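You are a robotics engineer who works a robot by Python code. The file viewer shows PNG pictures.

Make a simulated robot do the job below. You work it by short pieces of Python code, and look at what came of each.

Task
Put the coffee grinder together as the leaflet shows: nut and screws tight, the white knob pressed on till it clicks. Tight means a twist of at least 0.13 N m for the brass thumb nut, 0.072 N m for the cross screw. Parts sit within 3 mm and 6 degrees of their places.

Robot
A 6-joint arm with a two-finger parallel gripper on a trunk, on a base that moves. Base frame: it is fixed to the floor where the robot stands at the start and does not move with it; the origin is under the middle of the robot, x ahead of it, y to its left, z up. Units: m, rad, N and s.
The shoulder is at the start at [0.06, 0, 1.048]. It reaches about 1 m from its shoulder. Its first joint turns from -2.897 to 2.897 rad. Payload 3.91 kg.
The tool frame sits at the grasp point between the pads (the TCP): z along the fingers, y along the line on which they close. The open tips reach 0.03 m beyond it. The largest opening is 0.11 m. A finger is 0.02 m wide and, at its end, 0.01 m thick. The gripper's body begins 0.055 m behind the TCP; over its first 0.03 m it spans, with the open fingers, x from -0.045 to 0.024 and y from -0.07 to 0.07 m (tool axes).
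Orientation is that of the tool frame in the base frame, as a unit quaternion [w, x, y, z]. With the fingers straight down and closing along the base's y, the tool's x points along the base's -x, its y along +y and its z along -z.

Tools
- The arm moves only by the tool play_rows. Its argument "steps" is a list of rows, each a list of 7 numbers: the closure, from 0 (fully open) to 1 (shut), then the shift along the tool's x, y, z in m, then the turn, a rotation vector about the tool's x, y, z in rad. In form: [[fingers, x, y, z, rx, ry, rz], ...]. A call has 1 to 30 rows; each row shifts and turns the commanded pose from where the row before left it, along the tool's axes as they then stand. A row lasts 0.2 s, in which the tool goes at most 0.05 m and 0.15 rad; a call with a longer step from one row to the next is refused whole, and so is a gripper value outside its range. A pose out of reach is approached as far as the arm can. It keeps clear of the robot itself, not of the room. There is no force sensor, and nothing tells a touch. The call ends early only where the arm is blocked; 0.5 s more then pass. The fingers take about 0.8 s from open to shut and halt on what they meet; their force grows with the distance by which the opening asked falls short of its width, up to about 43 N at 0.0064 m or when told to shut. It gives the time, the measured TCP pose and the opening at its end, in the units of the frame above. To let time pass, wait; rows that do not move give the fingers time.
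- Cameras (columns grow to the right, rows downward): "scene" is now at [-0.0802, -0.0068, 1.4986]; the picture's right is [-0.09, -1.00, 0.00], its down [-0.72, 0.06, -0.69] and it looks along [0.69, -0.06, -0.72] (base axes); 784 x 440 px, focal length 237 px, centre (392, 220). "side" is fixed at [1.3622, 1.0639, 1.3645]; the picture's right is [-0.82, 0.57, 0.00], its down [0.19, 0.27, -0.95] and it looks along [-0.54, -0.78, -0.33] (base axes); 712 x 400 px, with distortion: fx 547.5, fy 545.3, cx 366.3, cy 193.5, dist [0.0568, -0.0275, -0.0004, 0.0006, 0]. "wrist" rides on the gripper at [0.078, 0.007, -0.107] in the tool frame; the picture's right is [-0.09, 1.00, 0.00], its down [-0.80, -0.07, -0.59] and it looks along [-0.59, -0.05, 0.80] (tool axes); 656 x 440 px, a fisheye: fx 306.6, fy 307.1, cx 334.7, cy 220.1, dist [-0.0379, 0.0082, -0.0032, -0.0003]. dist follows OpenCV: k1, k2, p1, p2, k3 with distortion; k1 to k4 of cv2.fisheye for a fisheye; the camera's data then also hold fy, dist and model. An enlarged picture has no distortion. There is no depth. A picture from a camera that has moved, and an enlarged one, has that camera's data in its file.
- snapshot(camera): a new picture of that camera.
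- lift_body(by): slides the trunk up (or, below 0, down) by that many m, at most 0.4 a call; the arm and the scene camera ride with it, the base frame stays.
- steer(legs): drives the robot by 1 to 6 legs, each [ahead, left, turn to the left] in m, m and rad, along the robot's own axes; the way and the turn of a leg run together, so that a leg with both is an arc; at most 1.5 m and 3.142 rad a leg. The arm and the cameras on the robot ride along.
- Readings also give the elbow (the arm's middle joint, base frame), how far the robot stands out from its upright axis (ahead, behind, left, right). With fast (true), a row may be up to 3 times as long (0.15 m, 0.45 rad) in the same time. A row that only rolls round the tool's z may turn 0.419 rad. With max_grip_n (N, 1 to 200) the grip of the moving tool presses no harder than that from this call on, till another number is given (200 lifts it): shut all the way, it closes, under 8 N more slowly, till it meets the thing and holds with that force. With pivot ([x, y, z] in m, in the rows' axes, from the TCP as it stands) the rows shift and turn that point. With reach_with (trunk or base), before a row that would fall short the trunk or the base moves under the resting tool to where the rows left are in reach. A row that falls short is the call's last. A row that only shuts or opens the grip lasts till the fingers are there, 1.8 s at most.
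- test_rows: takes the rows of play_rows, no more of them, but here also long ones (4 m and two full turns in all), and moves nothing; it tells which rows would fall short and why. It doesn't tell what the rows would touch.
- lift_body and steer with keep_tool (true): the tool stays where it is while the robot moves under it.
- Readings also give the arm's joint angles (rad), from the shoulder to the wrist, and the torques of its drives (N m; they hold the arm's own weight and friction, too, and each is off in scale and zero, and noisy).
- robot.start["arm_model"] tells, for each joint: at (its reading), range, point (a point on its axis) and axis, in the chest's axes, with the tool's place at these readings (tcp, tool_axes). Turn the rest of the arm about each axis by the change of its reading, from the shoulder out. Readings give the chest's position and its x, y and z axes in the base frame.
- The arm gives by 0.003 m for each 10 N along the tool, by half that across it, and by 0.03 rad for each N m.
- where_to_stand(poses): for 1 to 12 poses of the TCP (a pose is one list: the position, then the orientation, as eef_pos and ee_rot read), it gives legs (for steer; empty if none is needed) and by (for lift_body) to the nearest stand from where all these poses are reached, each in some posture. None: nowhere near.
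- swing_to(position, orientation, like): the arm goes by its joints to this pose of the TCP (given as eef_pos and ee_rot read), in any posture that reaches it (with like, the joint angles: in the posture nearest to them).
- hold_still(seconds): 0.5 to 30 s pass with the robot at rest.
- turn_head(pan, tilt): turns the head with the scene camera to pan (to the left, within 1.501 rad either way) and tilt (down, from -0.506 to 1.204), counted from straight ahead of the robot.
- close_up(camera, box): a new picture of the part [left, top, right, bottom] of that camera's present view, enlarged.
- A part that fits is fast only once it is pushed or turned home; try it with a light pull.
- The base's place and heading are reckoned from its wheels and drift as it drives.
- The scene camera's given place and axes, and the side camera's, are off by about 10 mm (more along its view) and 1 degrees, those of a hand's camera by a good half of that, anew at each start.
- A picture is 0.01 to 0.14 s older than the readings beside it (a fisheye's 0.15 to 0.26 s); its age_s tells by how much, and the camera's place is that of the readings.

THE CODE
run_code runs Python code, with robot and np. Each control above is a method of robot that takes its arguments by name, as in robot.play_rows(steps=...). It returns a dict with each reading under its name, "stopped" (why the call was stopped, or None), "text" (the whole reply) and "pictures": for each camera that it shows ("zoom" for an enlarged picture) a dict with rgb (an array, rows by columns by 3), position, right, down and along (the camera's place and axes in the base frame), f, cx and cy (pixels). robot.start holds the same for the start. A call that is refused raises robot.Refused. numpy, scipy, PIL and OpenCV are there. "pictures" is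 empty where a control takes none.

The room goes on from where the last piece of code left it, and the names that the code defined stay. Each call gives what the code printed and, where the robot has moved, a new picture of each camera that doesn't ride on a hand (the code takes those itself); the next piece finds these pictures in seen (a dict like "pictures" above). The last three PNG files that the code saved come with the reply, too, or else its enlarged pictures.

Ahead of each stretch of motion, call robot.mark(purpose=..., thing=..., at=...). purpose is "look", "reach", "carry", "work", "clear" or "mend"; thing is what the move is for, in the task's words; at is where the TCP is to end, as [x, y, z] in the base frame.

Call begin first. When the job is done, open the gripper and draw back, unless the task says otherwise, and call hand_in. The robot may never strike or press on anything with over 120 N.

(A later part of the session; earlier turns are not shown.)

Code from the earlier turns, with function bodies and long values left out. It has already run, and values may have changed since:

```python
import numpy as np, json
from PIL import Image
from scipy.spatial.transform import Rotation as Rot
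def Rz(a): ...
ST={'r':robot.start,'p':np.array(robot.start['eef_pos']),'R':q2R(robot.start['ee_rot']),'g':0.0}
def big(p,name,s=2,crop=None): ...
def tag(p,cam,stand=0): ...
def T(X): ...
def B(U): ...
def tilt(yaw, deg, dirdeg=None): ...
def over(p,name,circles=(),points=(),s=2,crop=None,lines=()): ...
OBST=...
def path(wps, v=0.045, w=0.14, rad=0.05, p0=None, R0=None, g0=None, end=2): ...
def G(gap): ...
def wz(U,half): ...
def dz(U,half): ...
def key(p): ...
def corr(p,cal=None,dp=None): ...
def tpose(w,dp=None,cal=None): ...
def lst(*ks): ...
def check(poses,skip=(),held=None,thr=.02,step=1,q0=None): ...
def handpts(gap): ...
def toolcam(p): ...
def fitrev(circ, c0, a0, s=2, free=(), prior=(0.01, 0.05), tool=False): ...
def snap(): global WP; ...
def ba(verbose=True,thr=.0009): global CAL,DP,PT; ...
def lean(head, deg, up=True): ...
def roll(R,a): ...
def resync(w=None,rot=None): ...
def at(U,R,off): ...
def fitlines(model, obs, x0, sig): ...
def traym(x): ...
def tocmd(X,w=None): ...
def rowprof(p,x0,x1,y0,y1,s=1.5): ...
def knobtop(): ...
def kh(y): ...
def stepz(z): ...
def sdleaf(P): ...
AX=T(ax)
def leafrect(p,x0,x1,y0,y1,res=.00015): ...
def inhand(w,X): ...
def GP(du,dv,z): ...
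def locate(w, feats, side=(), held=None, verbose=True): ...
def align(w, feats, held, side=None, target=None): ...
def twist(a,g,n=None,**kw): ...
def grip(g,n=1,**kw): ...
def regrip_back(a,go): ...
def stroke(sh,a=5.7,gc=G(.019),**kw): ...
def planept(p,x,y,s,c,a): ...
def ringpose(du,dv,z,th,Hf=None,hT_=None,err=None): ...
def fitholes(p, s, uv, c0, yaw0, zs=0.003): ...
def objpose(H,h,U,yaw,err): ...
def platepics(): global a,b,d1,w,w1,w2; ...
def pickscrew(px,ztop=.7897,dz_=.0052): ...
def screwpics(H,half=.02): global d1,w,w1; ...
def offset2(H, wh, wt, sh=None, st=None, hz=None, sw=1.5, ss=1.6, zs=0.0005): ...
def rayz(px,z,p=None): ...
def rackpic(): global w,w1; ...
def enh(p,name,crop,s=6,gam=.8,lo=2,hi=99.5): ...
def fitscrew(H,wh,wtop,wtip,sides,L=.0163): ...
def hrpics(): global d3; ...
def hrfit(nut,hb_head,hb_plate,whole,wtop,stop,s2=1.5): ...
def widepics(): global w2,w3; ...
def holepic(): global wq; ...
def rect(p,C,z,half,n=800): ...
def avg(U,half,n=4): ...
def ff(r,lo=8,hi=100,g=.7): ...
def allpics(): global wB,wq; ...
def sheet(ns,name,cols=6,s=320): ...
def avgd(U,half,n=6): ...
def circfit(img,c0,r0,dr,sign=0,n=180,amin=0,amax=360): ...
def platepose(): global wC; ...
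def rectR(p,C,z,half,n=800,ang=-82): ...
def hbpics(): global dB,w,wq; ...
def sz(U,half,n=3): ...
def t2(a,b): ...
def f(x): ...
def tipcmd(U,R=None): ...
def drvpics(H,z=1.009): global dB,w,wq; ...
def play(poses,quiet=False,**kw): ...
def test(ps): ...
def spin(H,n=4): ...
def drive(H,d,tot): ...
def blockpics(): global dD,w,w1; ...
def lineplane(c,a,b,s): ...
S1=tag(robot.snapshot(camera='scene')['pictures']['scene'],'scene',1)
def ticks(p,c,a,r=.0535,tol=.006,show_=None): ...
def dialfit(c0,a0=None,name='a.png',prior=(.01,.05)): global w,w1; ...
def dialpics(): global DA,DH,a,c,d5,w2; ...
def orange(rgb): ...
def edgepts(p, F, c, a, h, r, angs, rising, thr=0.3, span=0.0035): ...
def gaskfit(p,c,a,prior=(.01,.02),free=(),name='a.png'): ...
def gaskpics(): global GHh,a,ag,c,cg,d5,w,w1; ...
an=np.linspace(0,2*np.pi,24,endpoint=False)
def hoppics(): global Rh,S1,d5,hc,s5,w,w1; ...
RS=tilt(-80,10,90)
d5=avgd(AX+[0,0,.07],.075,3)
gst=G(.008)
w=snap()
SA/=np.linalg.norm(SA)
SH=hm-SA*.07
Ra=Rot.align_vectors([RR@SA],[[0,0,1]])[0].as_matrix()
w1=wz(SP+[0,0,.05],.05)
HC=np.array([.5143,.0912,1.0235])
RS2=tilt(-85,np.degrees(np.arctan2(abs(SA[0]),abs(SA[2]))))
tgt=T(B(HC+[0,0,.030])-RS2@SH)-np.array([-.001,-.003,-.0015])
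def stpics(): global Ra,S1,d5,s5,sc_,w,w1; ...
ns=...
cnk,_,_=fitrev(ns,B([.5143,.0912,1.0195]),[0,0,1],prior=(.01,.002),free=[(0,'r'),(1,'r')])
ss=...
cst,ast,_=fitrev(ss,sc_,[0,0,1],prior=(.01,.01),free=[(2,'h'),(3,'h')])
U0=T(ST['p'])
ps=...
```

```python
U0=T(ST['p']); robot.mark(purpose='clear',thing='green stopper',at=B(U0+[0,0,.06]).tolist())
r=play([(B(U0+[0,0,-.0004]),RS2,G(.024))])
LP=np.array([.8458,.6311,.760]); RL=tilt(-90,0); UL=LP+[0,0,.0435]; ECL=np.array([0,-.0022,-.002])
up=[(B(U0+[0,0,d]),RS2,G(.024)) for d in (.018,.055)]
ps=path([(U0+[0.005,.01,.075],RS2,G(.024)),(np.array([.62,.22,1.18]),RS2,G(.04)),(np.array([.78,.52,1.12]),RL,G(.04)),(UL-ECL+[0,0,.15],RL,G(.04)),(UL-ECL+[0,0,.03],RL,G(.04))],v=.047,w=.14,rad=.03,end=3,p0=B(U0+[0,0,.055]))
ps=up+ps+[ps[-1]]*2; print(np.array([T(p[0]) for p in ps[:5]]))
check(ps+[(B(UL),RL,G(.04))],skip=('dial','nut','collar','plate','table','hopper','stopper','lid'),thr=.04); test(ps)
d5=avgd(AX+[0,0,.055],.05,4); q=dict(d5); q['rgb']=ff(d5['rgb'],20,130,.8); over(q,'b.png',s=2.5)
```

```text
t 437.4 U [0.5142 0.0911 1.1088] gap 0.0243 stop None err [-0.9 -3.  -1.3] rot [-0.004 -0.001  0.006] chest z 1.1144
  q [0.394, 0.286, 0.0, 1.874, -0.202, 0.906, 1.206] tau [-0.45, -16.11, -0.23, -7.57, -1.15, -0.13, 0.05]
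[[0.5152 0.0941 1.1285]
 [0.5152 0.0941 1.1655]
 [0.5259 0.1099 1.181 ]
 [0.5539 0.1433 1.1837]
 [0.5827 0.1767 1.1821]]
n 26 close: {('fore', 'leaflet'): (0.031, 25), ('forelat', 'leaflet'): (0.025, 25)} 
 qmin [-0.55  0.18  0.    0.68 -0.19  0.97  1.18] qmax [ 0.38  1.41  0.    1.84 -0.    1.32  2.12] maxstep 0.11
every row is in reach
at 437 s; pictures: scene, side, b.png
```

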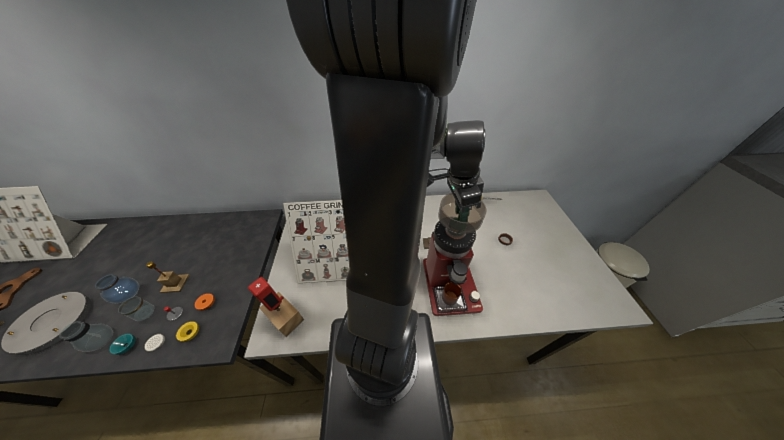

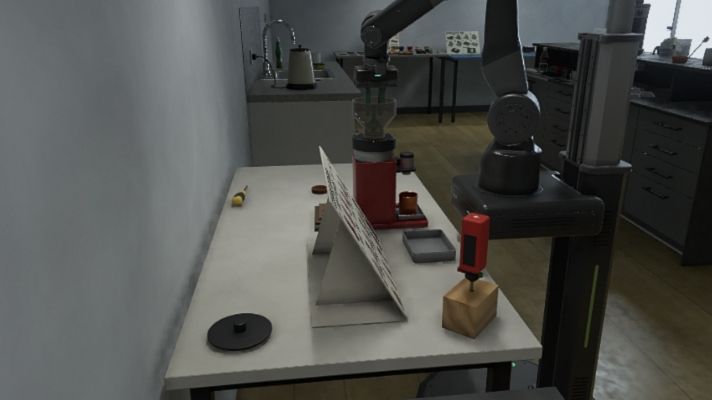

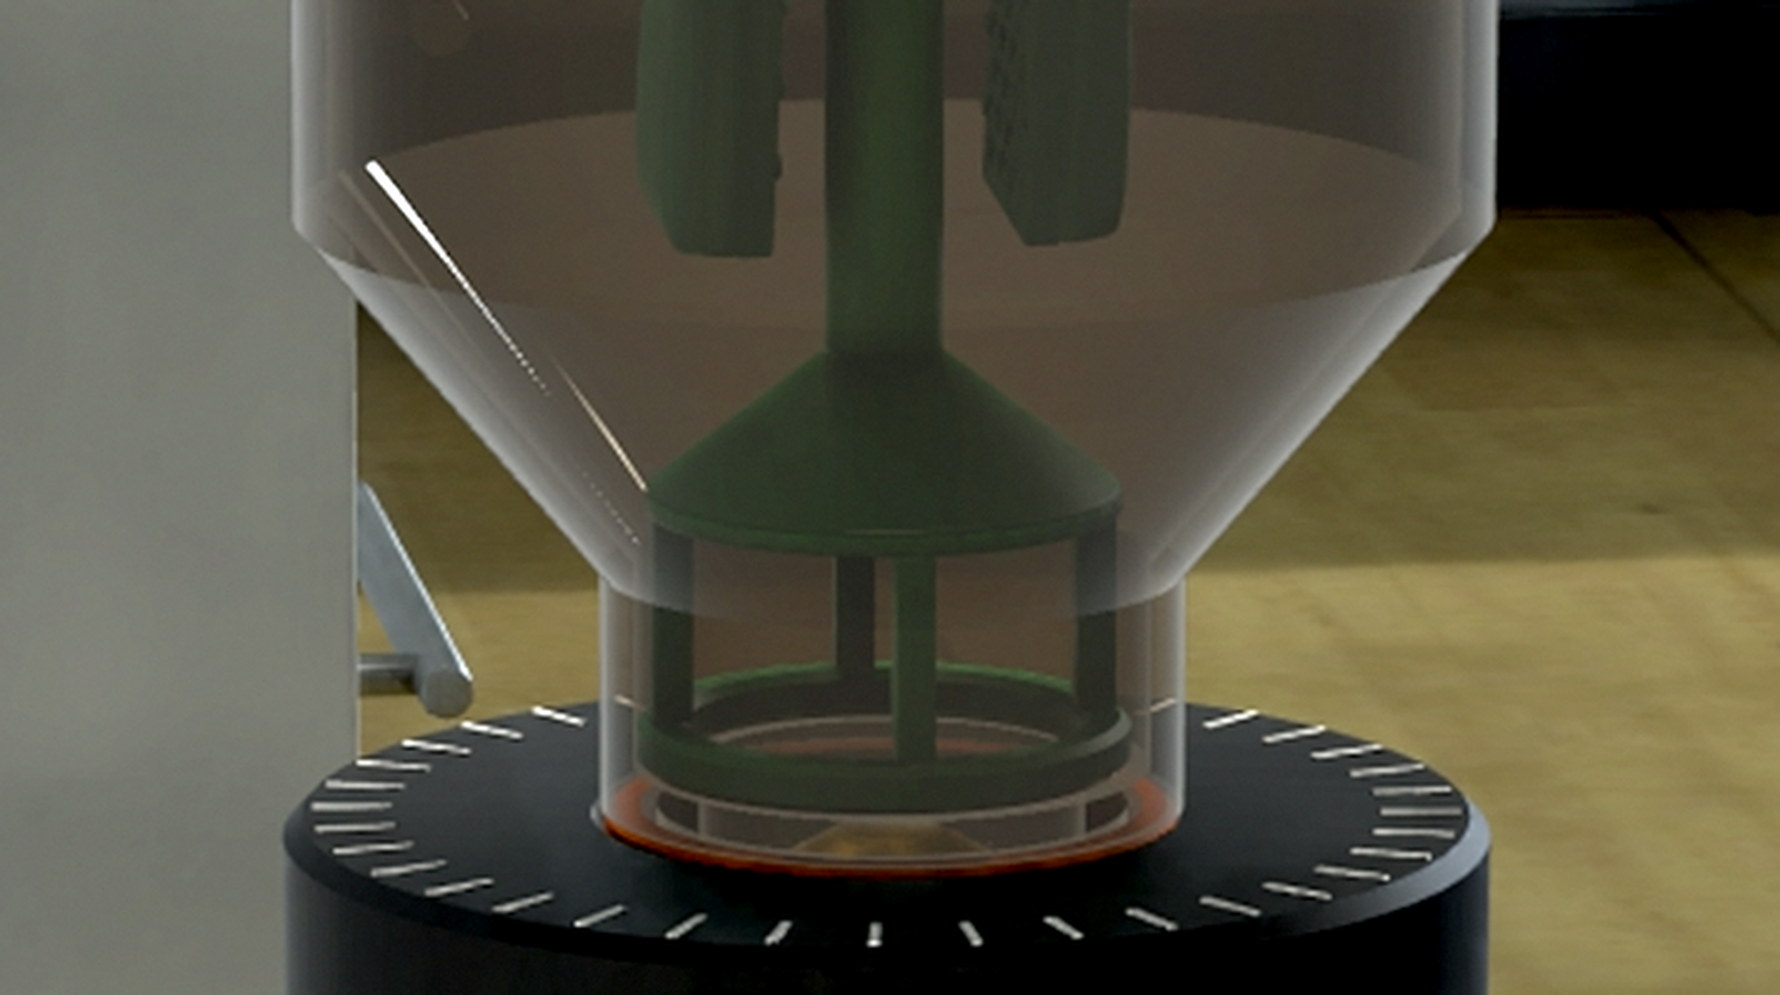

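```python
robot.mark(purpose='reach',thing='lid',at=B(UL).tolist())
r=play(ps)
w=snap(); w1=wz(LP+[0,0,.015],.07); q=dict(w1); q['rgb']=ff(w1['rgb'],0,200,.6)
over(q,'a.png',circles=[(B(LP+[0,0,.0105]),.0604),(B(LP+[0,0,.0289]),.011)],s=1.5)
f1=avgd(np.array([.69,.57,1.04]),.09,2); Image.fromarray(ff(f1['rgb'],0,200,.6)).resize((1424,796),Image.BICUBIC).save('b.png')
w3=dict(w); w3['rgb']=ff(w['rgb'],0,220,.7); big(w3,'c.png',1.6)
```

```text
t 443.2 U [0.8449 0.6301 0.8341] gap 0.0403 stop None err [-0.9 -3.2 -1.4] rot [-0.004 -0.002  0.003] chest z 1.1146
  q [-0.545, 1.353, 0.0, 0.719, -0.003, 1.068, 2.115] tau [-0.24, -42.81, -0.34, -7.63, -0.9, -0.1, -0.02]
tcp est [0.8444 0.6303 0.833 ] read-cam [ 1.1 -0.4  2.1] est-cmd [-1.4 -3.  -2.5] rot [-0.0039 -0.002   0.0019]
at 443 s; pictures: scene, side, a.png, b.png, c.png
```

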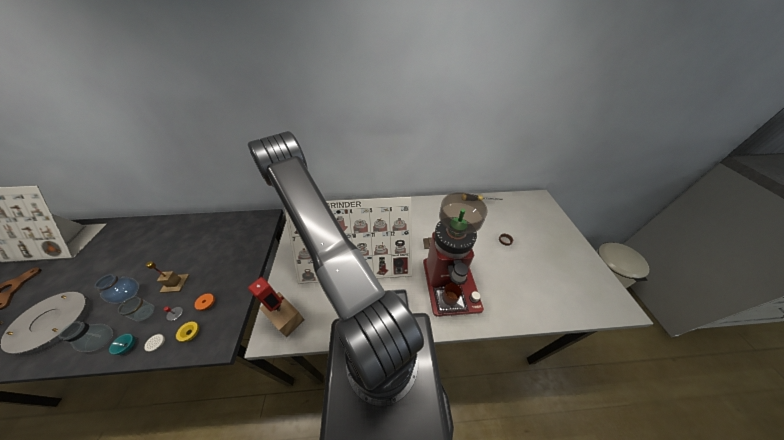

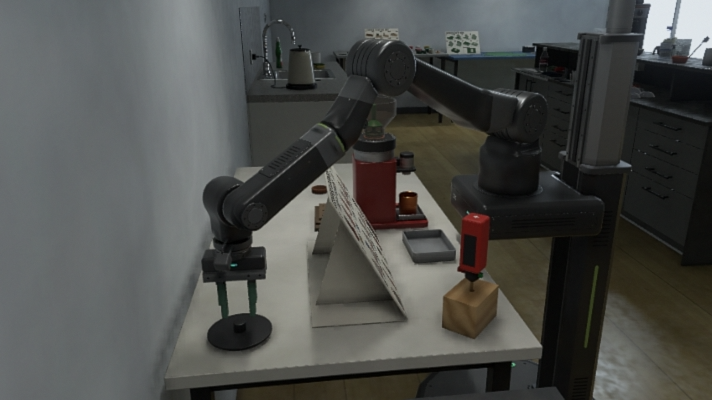

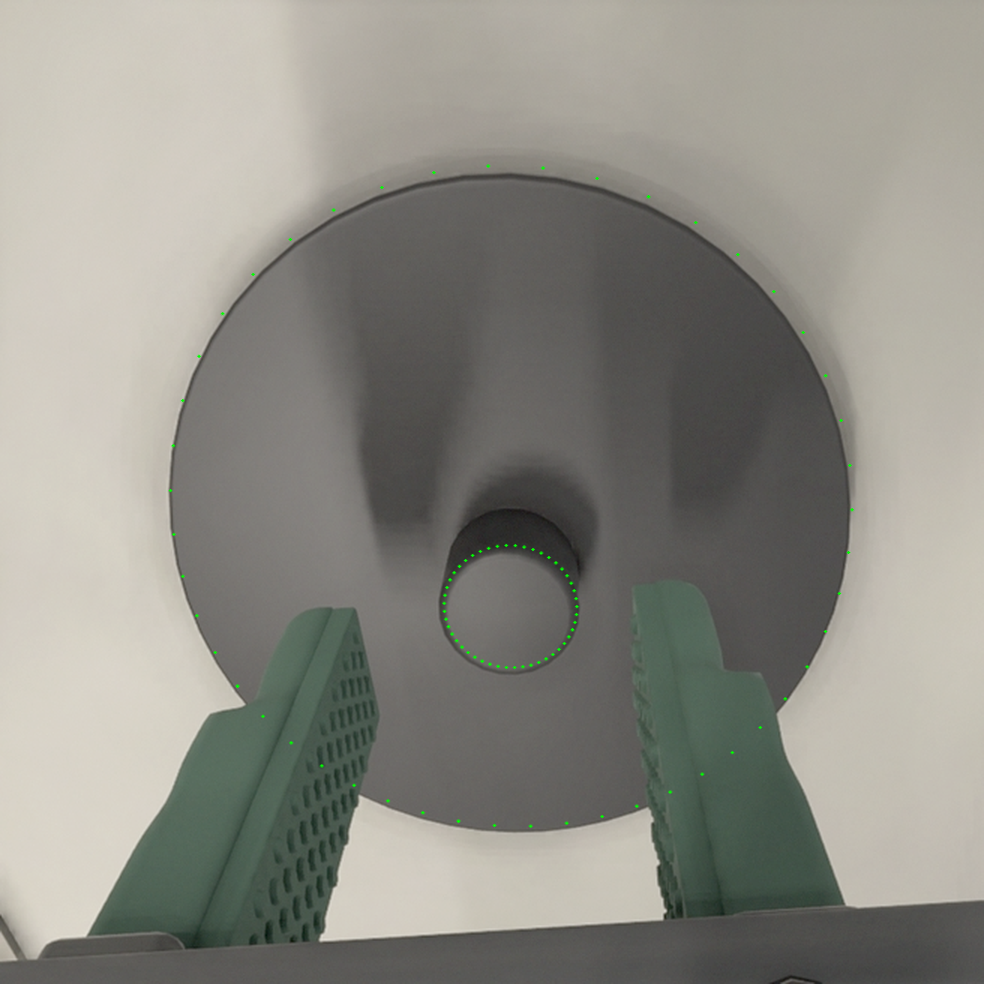

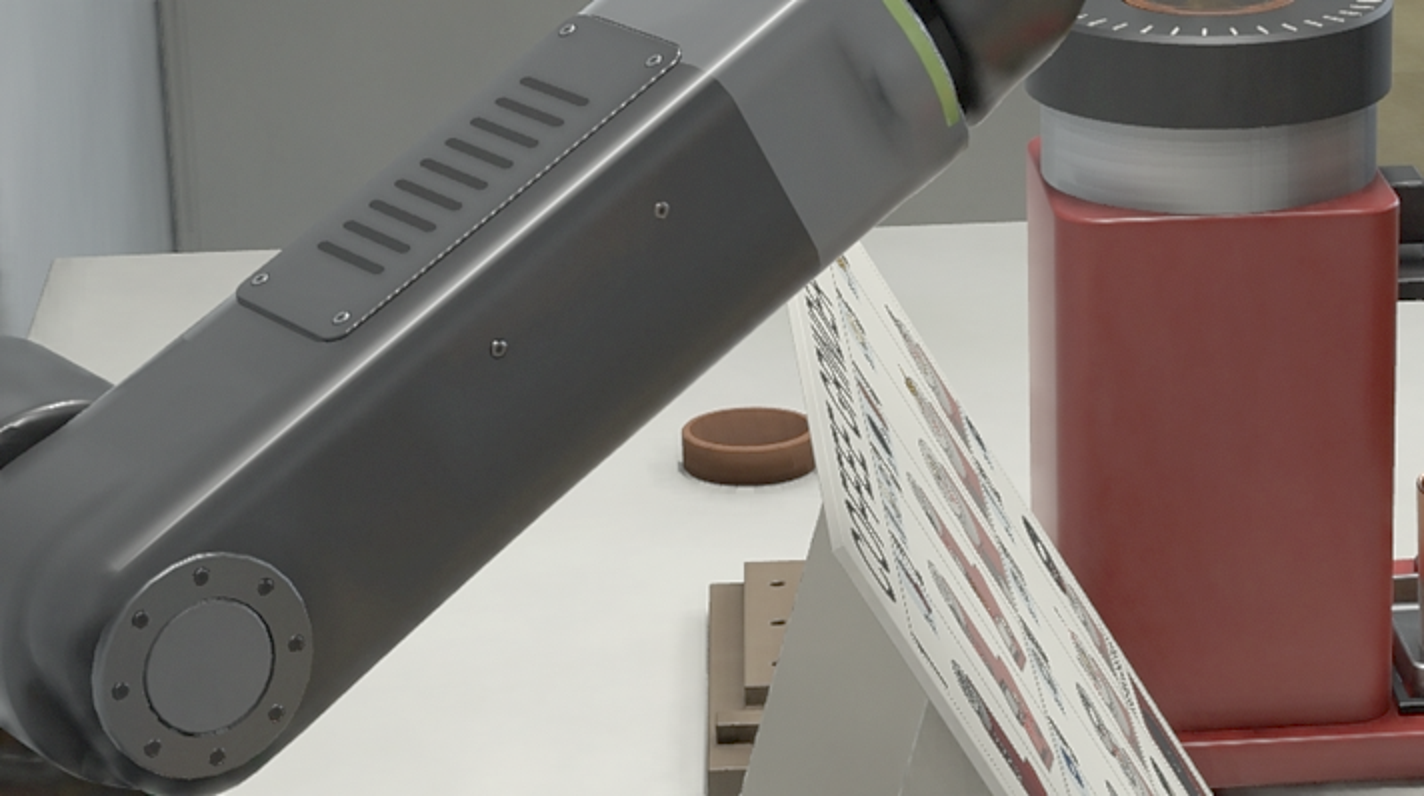

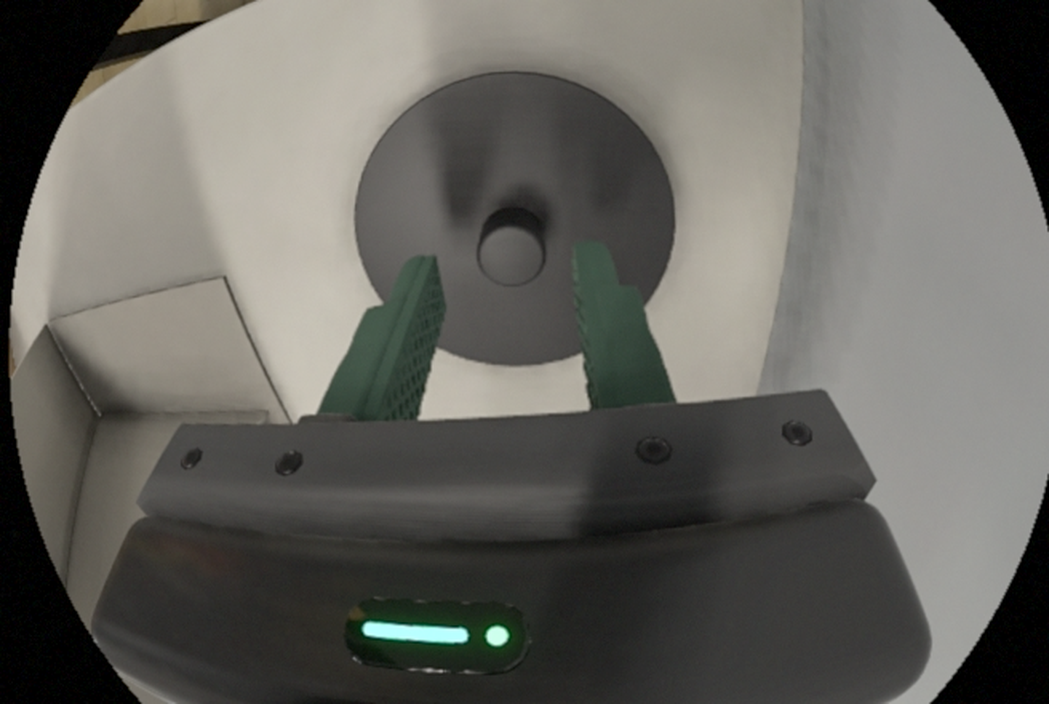

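```python
LP=np.array([.8457,.6298,.760]); U0=T(ST['p']); U1=LP+[0,0,.0437]-np.array([-.0008,-.0025,-.002]); gld=G(.0195)
ps=[(B(U0+(U1-U0)*f),RL,G(.034)) for f in (.35,.72,.94,1,1)]
r=play(ps); w=snap(); print(inhand(w,B(LP))[0]*1000)
w1=wz(LP+[0,0,.015],.07); q=dict(w1); q['rgb']=ff(w1['rgb'],0,200,.6)
over(q,'a.png',circles=[(B(LP+[0,0,.0105]),.0604),(B(LP+[0,0,.0289]),.011)],s=1.5)
l2=avgd(LP+[0,0,.02],.05,3); Image.fromarray(ff(l2['rgb'],0,200,.5)).resize((1424,796),Image.BICUBIC).save('b.png')
```

```text
t 444.3 U [0.8452 0.6287 0.8021] gap 0.034 stop None err [-1.3 -3.6 -3.6] rot [-0.004  0.     0.   ] chest z 1.1146
  q [-0.543, 1.405, 0.0, 0.695, -0.005, 1.044, 2.115] tau [-0.21, -43.58, -0.33, -7.59, -0.99, -0.09, 0.01]
tcp est [0.8455 0.6286 0.8023] read-cam [-0.6  0.2 -0.5] est-cmd [-1.  -3.7 -3.4] rot [-0.0058  0.001   0.001 ]
[ 1.4453  0.2703 42.321 ]
at 444 s; pictures: scene, side, a.png, b.png
```

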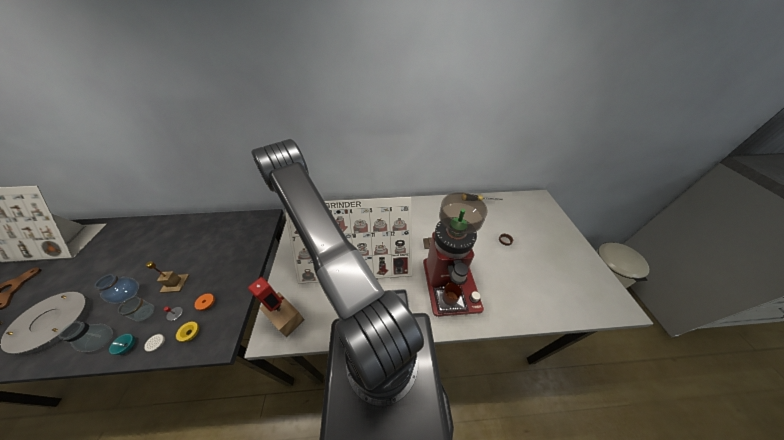

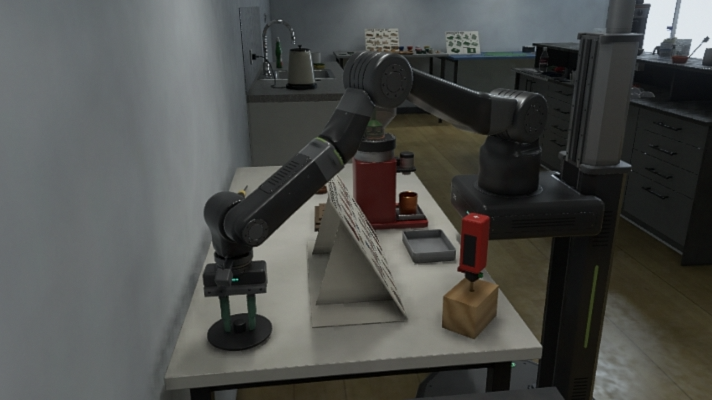

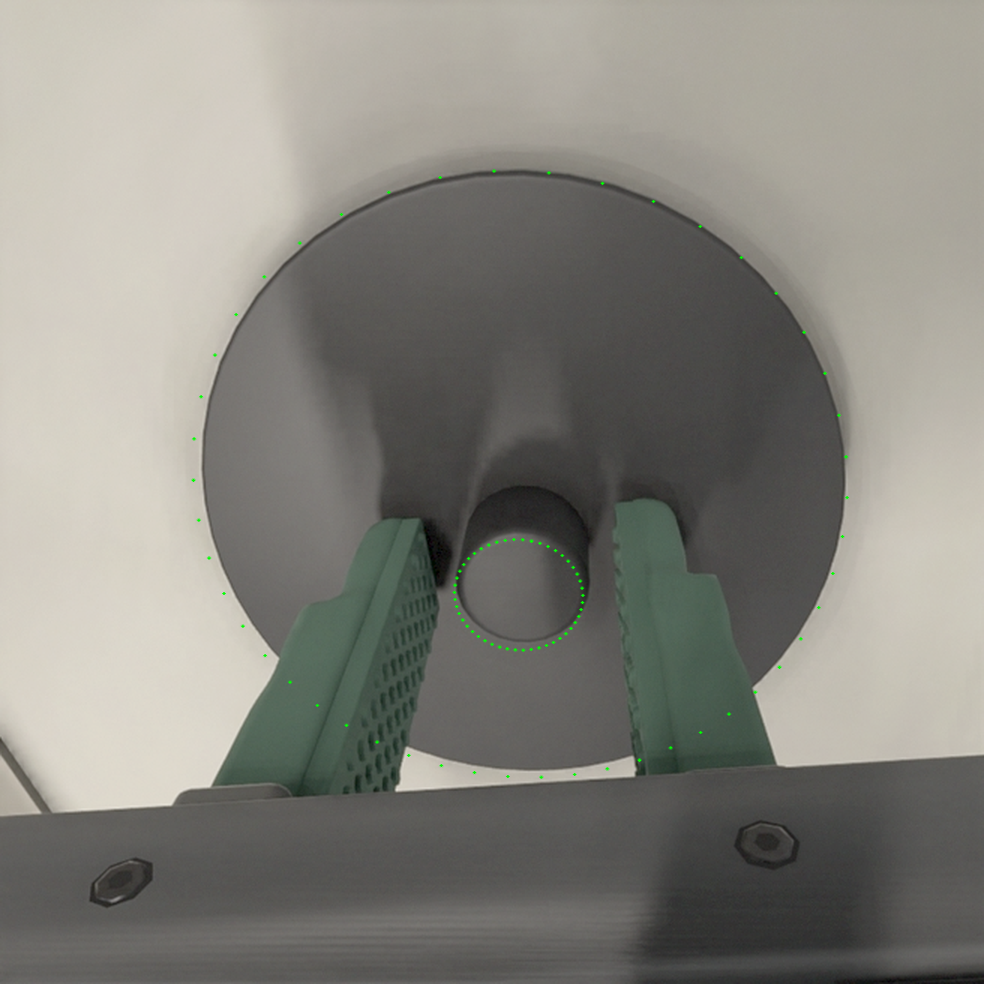

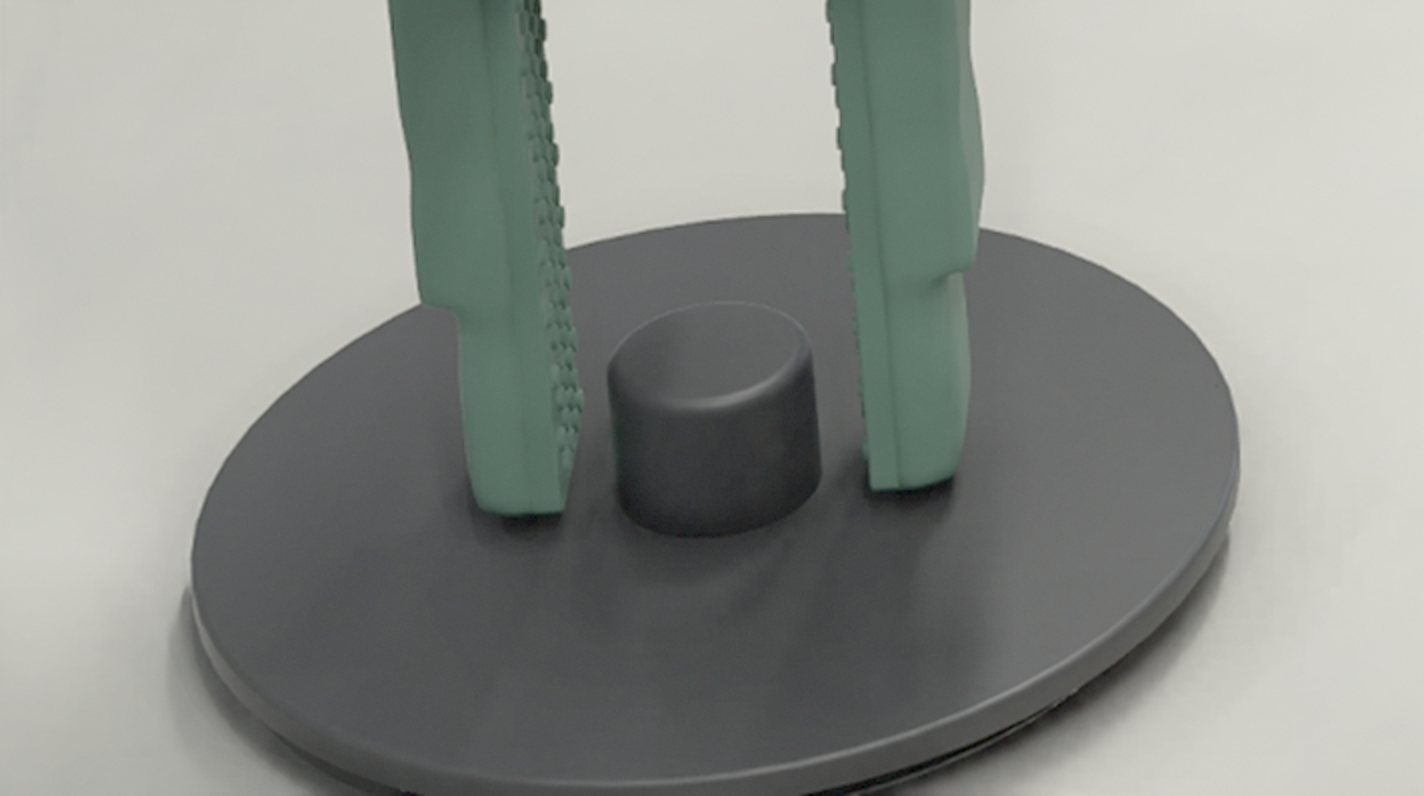

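```python
U0=T(ST['p'])+[.0006,.0012,0]
r=play([(B(U0),RL,G(.027)),(B(U0),RL,gld),(B(U0),RL,gld)])
def gray(rgb): return np.asarray(rgb,np.float32).mean(2)
w=snap(); w1=wz(LP+[0,0,.015],.07); F=gray(w1['rgb']); print(F[330,100],F[330,160],F[330,520],F[330,600])
thr=(F[330,100]+F[330,160])/2
c=B(LP); a=np.array([0,0,1.])
for it in range(2):
    circ=[[w1,.0100,.0602,edgepts(w1,F,c,a,.01,.0602,np.r_[np.arange(-110,-35,8),np.arange(40,111,8),np.arange(168,193,6)],True,thr=thr),1]]
    c,a,hr=fitrev(circ,c,a,prior=(.01,.003))
LH=inhand(w,c)[0]; print(len(circ[0][3]),LH*1000)
q=dict(w1); q['rgb']=ff(w1['rgb'],0,200,.6); over(q,'a.png',circles=[(c+a*.01,.0602),(c+a*.0289,.011)],s=1.5)
HT=np.array([.5144,.0905,1.120])
tgt=T(B(HT+[0,0,.008])-RL@LH)-np.array([-.001,-.003,-.0015]); print(tgt)
ps=path([(U0+[0,0,.22],RL,gld),(np.array([.78,.50,1.15]),RL,gld),(np.array([.63,.22,1.215]),RL,gld),(np.array([.535,.105,1.205]),RL,gld),(tgt+[0,0,.018],RL,gld),(tgt,RL,gld)],v=.045,w=.14,rad=.03,end=3)
ps=[(B(U0+[0,0,.008]),RL,gld)]+ps+[ps[-1]]*2
check(ps,skip=('dial','nut','collar','plate','table','hopper','stopper','lid'),thr=.03,held=.023); test(ps)
for p in ps:
    b=T(p[0]+p[1]@LH); ring=b+np.stack([.06*np.cos(an),.06*np.sin(an),0*an],1); print(b,round(float(OBST['leaflet'](ring).min()),3),round(np.linalg.norm(b[:2]-HT[:2]),3))
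```

```text
t 445.4 U [0.8458 0.6308 0.8033] gap 0.0224 stop None err [-1.3 -2.7 -2.4] rot [0.001 0.002 0.003] chest z 1.1146
  q [-0.543, 1.405, 0.0, 0.691, 0.003, 1.044, 2.11] tau [-0.22, -43.1, -0.29, -7.53, -0.93, 0.02, 0.03]
tcp est [0.8457 0.6308 0.8037] read-cam [ 0.1  0.  -0.9] est-cmd [-1.4 -2.7 -2. ] rot [0.0005 0.0001 0.0008]
143.33333 54.333332 25.0 123.0
c [0.8467 0.6329 0.7611] +- [0.15 0.11 0.16] axis [0.0028 0.0048 1.    ] h,r [[0.01, 0.0602]] rms px 2.08
c [0.847  0.6333 0.7613] +- [0.15 0.1  0.17] axis [0.0072 0.0096 0.9999] h,r [[0.01, 0.0602]] rms px 2.26
19 [ 2.4932  1.2868 42.4373]
[0.5141 0.091  1.1719]
n 27 close: {} 
 qmin [-0.55  0.22  0.    0.69 -0.    1.06  1.08] qmax [0.49 1.39 0.   1.67 0.   1.37 2.12] maxstep 0.1
every row is in reach
[0.8484 0.636  0.7713] 0.229 0.64
[0.8484 0.636  0.7884] 0.22 0.64
[0.8484 0.636  0.8302] 0.2 0.64
[0.8484 0.636  0.8721] 0.179 0.64
[0.8484 0.636  0.9139] 0.158 0.64
[0.8484 0.6359 0.9557] 0.137 0.64
[0.8418 0.6228 0.9941] 0.116 0.625
[0.8277 0.5948 1.0217] 0.098 0.594
[0.8132 0.566  1.0484] 0.086 0.562
[0.7988 0.5373 1.0752] 0.085 0.53
[0.7837 0.5076 1.1004] 0.092 0.496
[0.7654 0.4729 1.1144] 0.095 0.457
[0.7461 0.4367 1.1228] 0.097 0.417
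[0.7267 0.4006 1.1312] 0.104 0.376
[0.7074 0.3645 1.1396] 0.113 0.335
[0.688  0.3283 1.148 ] 0.121 0.294
[0.6686 0.2922 1.1564] 0.129 0.254
[0.6493 0.2561 1.1648] 0.138 0.214
[0.6281 0.2206 1.1707] 0.144 0.173
[0.6025 0.1876 1.1695] 0.143 0.131
[0.5759 0.1554 1.1667] 0.147 0.089
[0.5491 0.1234 1.1635] 0.161 0.048
[0.528  0.1029 1.1535] 0.171 0.018
[0.5157 0.0937 1.1399] 0.172 0.003
[0.5154 0.0935 1.1295] 0.165 0.003
[0.5154 0.0935 1.1295] 0.165 0.003
[0.5154 0.0935 1.1295] 0.165 0.003
at 445 s; pictures: scene, side, a.png
```

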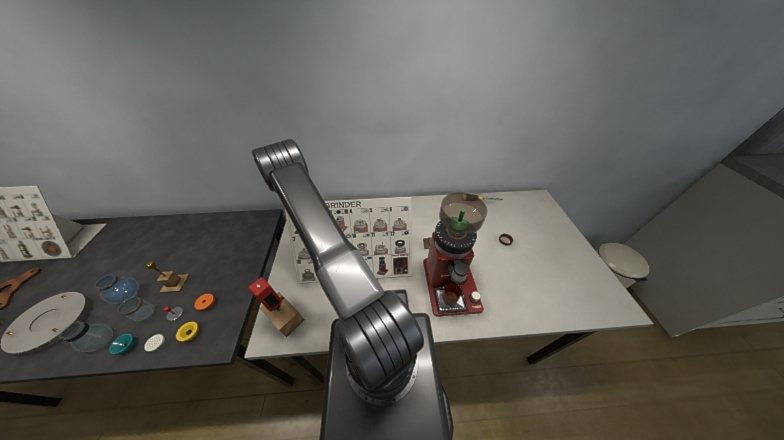

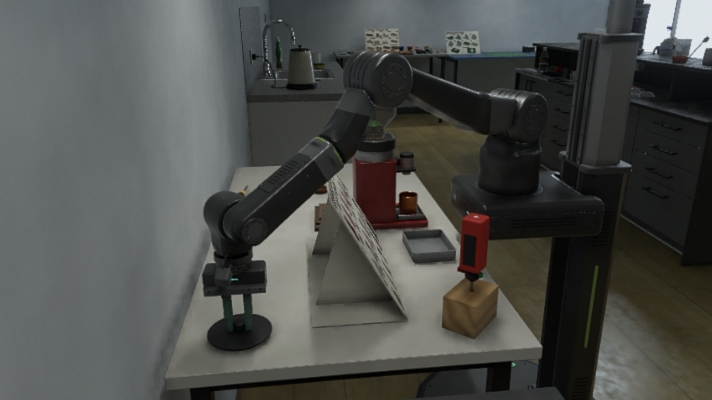

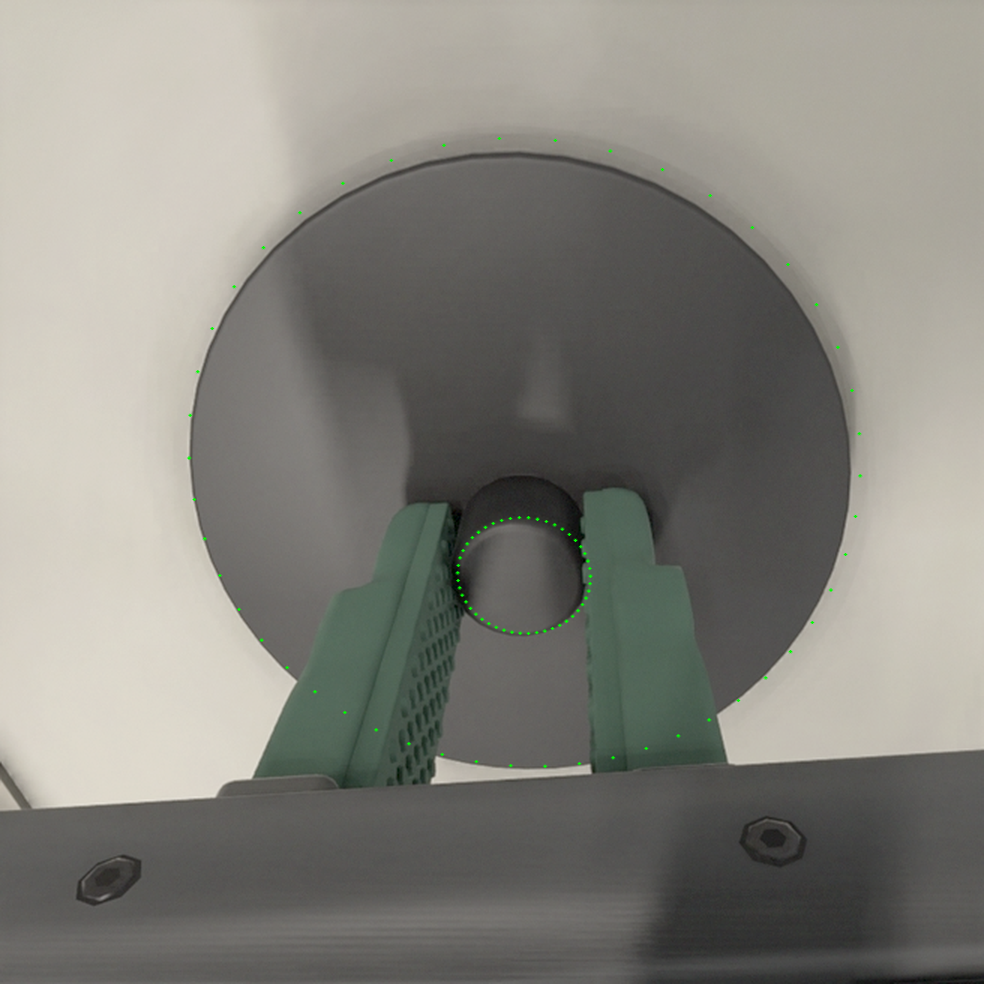

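```python
c=B(LP); a=np.array([0,0,1.])
for it in range(2):
    circ=[[w1,.0100,.060,edgepts(w1,F,c,a,.01,.060,np.r_[np.arange(-110,-35,8),np.arange(40,111,8),np.arange(168,193,6)],True,thr=72),1]]
    c,a,hr=fitrev(circ,c,a,prior=(.01,.002))
LH=inhand(w,c)[0]; print(len(circ[0][3]),LH*1000)
assert abs(LH[0])<.003 and abs(LH[1])<.0015 and .041<LH[2]<.047
tgt=T(B(HT+[0,0,.008])-RL@LH)-np.array([-.001,-.003,-.0015]); print(tgt)
ps=path([(U0+[0,0,.22],RL,gld),(np.array([.78,.50,1.15]),RL,gld),(np.array([.63,.22,1.215]),RL,gld),(np.array([.535,.105,1.205]),RL,gld),(tgt+[0,0,.018],RL,gld),(tgt,RL,gld)],v=.045,w=.14,rad=.03,end=3)
ps=[(B(U0+[0,0,.008]),RL,gld)]+ps+[ps[-1]]*2
robot.mark(purpose='carry',thing='lid',at=B(tgt-[0,0,.014]).tolist())
r=play(ps)
def lidpics():
    global w,w1,d5,S1,s5,lc,Rl
    w=snap(); tt,RR=tpose(w); lc=tt+RR@LH; Rl=RR@np.diag([1,-1,-1.]); print('lid pred',T(lc))
    w1=wz(HT+[0,0,.015],.07); q=dict(w1); q['rgb']=ff(w1['rgb'],0,200,.6); over(q,'a.png',circles=[(lc+Rl[:,2]*.01,.06,Rl)],s=1.5)
    d5=avgd(HT+[0,0,.0],.045,5); q=dict(d5); q['rgb']=ff(d5['rgb'],0,130,.6); over(q,'b.png',s=2.5)
    S1=tag(robot.snapshot(camera='scene')['pictures']['scene'],'scene',1); s5=sz(HT,.055,4); q=dict(s5); q['rgb']=ff(s5['rgb'],0,170,.7); over(q,'c.png',s=2)
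lidpics()
```

```text
c [0.8466 0.6325 0.7609] +- [0.11 0.1  0.15] axis [0.0027 0.001  1.    ] h,r [[0.01, 0.06]] rms px 1.79
c [0.8471 0.6331 0.7611] +- [0.08 0.09 0.15] axis [0.0087 0.0034 1.    ] h,r [[0.01, 0.06]] rms px 2.53
24 [ 2.294   1.3473 42.6041]
[0.5141 0.0912 1.1721]
t 451.1 U [0.5126 0.0876 1.1706] gap 0.0224 stop None err [-1.5 -3.6 -1.5] rot [0.001 0.002 0.003] chest z 1.1144
  q [0.487, 0.243, 0.0, 1.67, 0.002, 1.23, 1.082] tau [-0.21, -16.38, -0.36, -9.41, -1.02, 0.04, 0.04]
tcp est [0.5128 0.088  1.1713] read-cam [-0.5 -0.8 -1.4] est-cmd [-1.2 -3.3 -0.8] rot [0.0008 0.001  0.0019]
lid pred [0.5141 0.0903 1.1287]
at 451 s; pictures: scene, side, a.png, b.png, c.png
```

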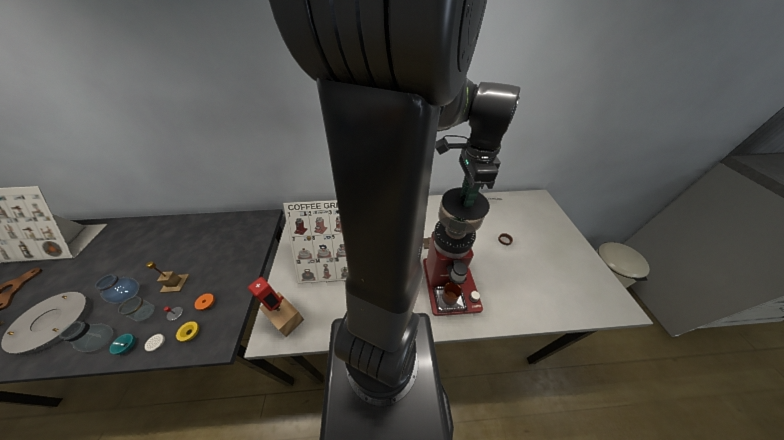

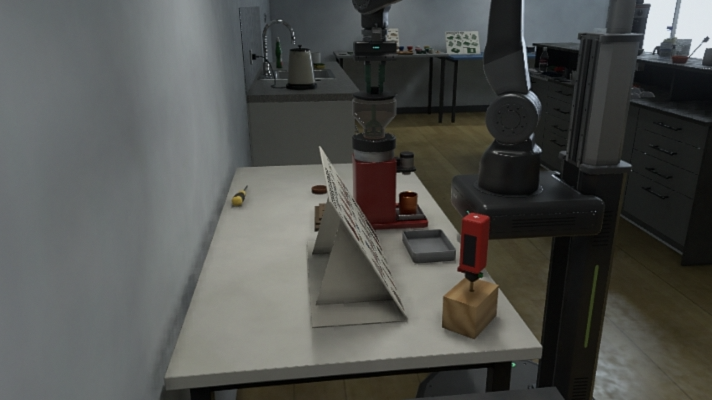

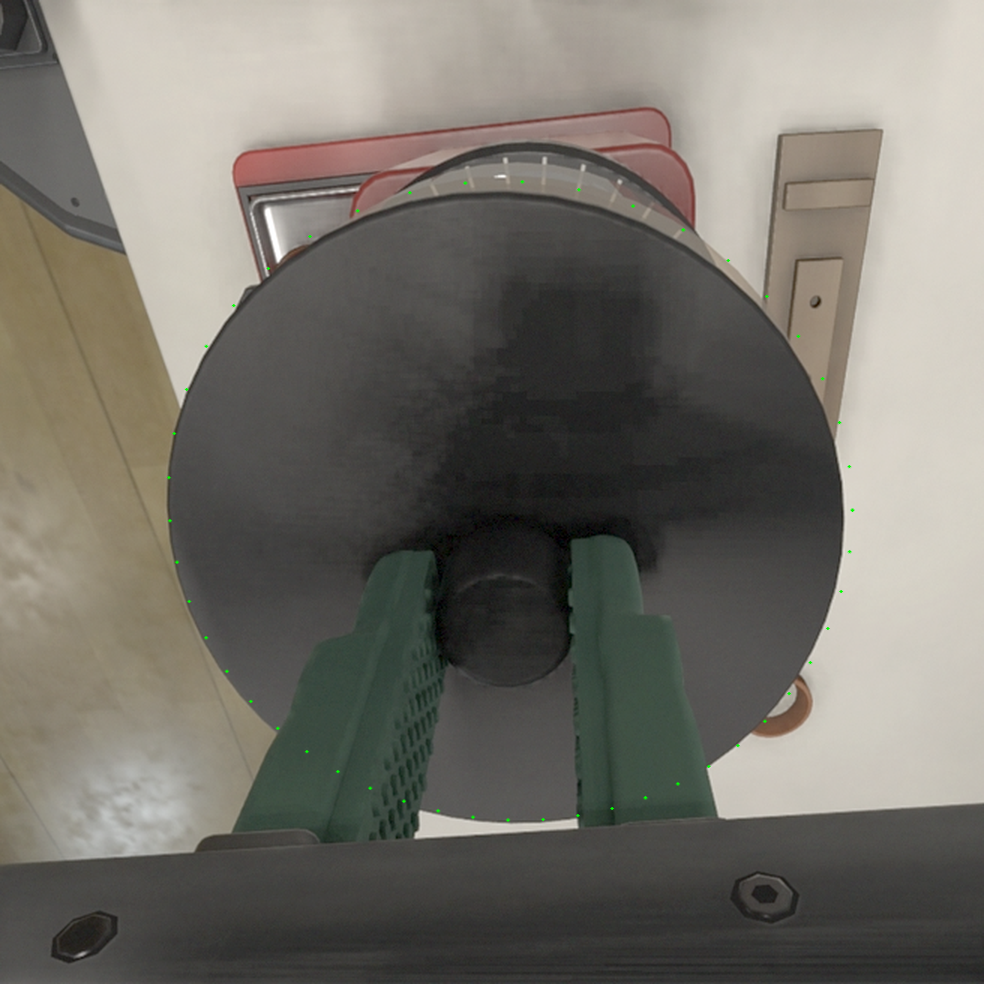

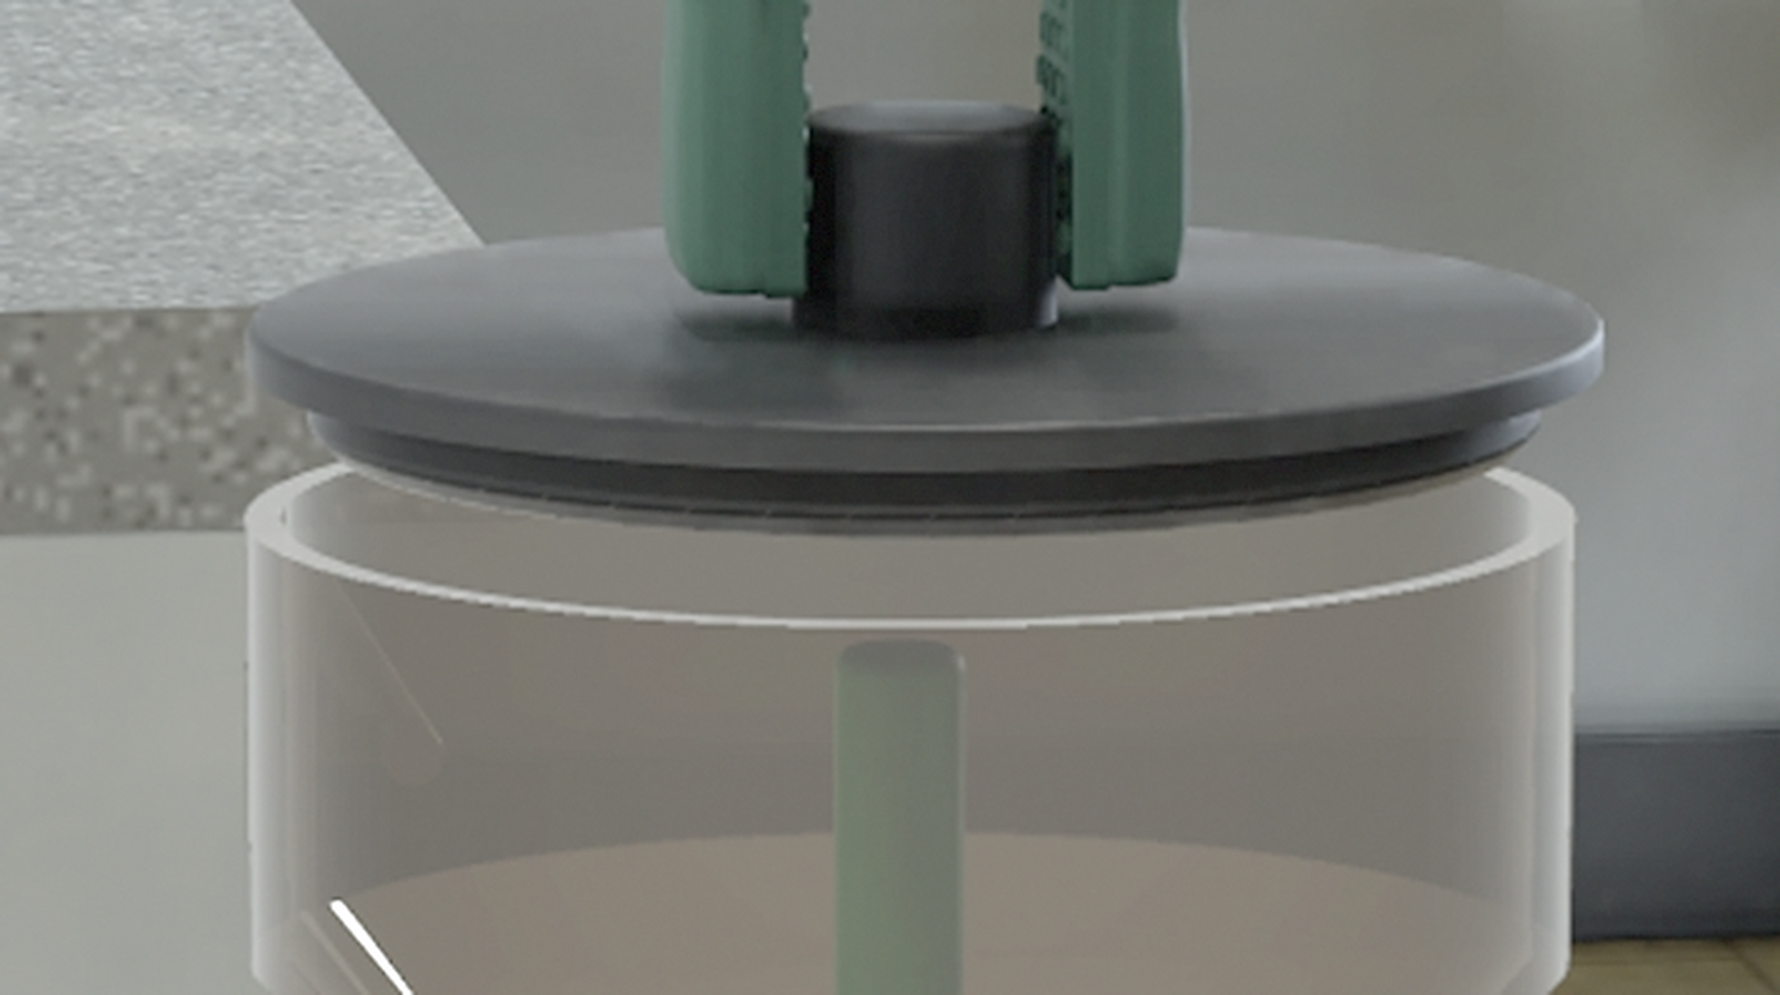

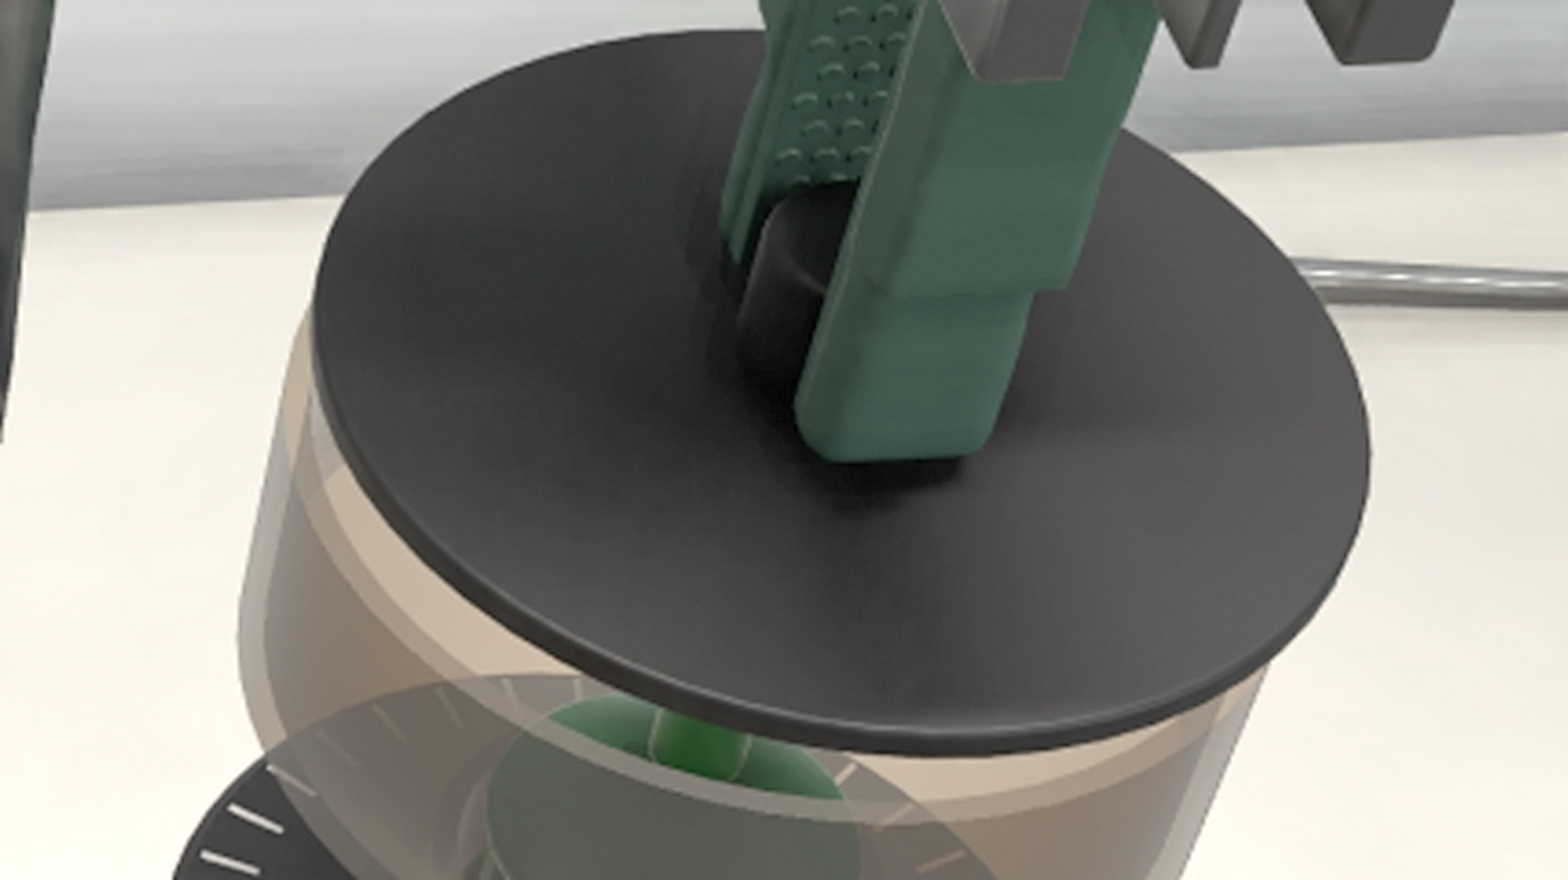

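```python
rs=[[d5,0,.0591,[(245,520),(275,553),(400,592),(600,619),(900,630),(1200,619),(1420,590),(1540,555),(1576,517)],2.5],
    [s5,0,.0591,[(283,440),(305,520),(370,620),(470,705),(600,773),(750,813),(900,825),(1050,808),(1180,755)],2]]
crm,arm_,_=fitrev(rs,B(HT),[0,0,1],prior=(.01,.005))
ls=[[d5,.0062,.060,[(248,365),(300,405),(450,443),(650,464),(920,473),(1200,463),(1400,441),(1540,406),(1604,358)],2.5],
    [d5,.0103,.0595,[(270,300),(400,257),(600,234),(1250,232),(1450,256),(1570,293)],2.5],
    [s5,.0062,.060,[(315,350),(345,460),(420,560),(540,655),(700,722),(850,751),(970,757),(1100,743),(1220,697)],2],
    [s5,.0103,.0595,[(335,225),(400,138),(500,75),(620,39),(740,30),(1150,142),(1250,212),(1330,308),(1368,420)],2]]
cld,ald,_=fitrev(ls,lc,[0,0,1],prior=(.01,.02),free=[(1,'h'),(3,'h')])
print('lid-rim',T(cld-crm)*1000)
q=dict(s5); q['rgb']=ff(s5['rgb'],0,170,.7); over(q,'c.png',circles=[(crm,.0591),(cld+[0,0,.0062],.06)],s=2)
```

```text
c [0.5139 0.0917 1.1188] +- [0.13 0.14 0.13] axis [-0.001 -0.006  1.   ] h,r [[0.0, 0.0591], [0.0, 0.0591]] rms px 1.99
c [0.5124 0.0891 1.1264] +- [0.09 0.11 0.12] axis [0.0001 0.0016 1.    ] h,r [[0.0062, 0.06], [0.0106, 0.0595], [0.0062, 0.06], [0.0116, 0.0595]] rms px 1.70
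lid-rim [-1.5621 -2.6298  7.5725]
at 451 s; pictures: c.png
```

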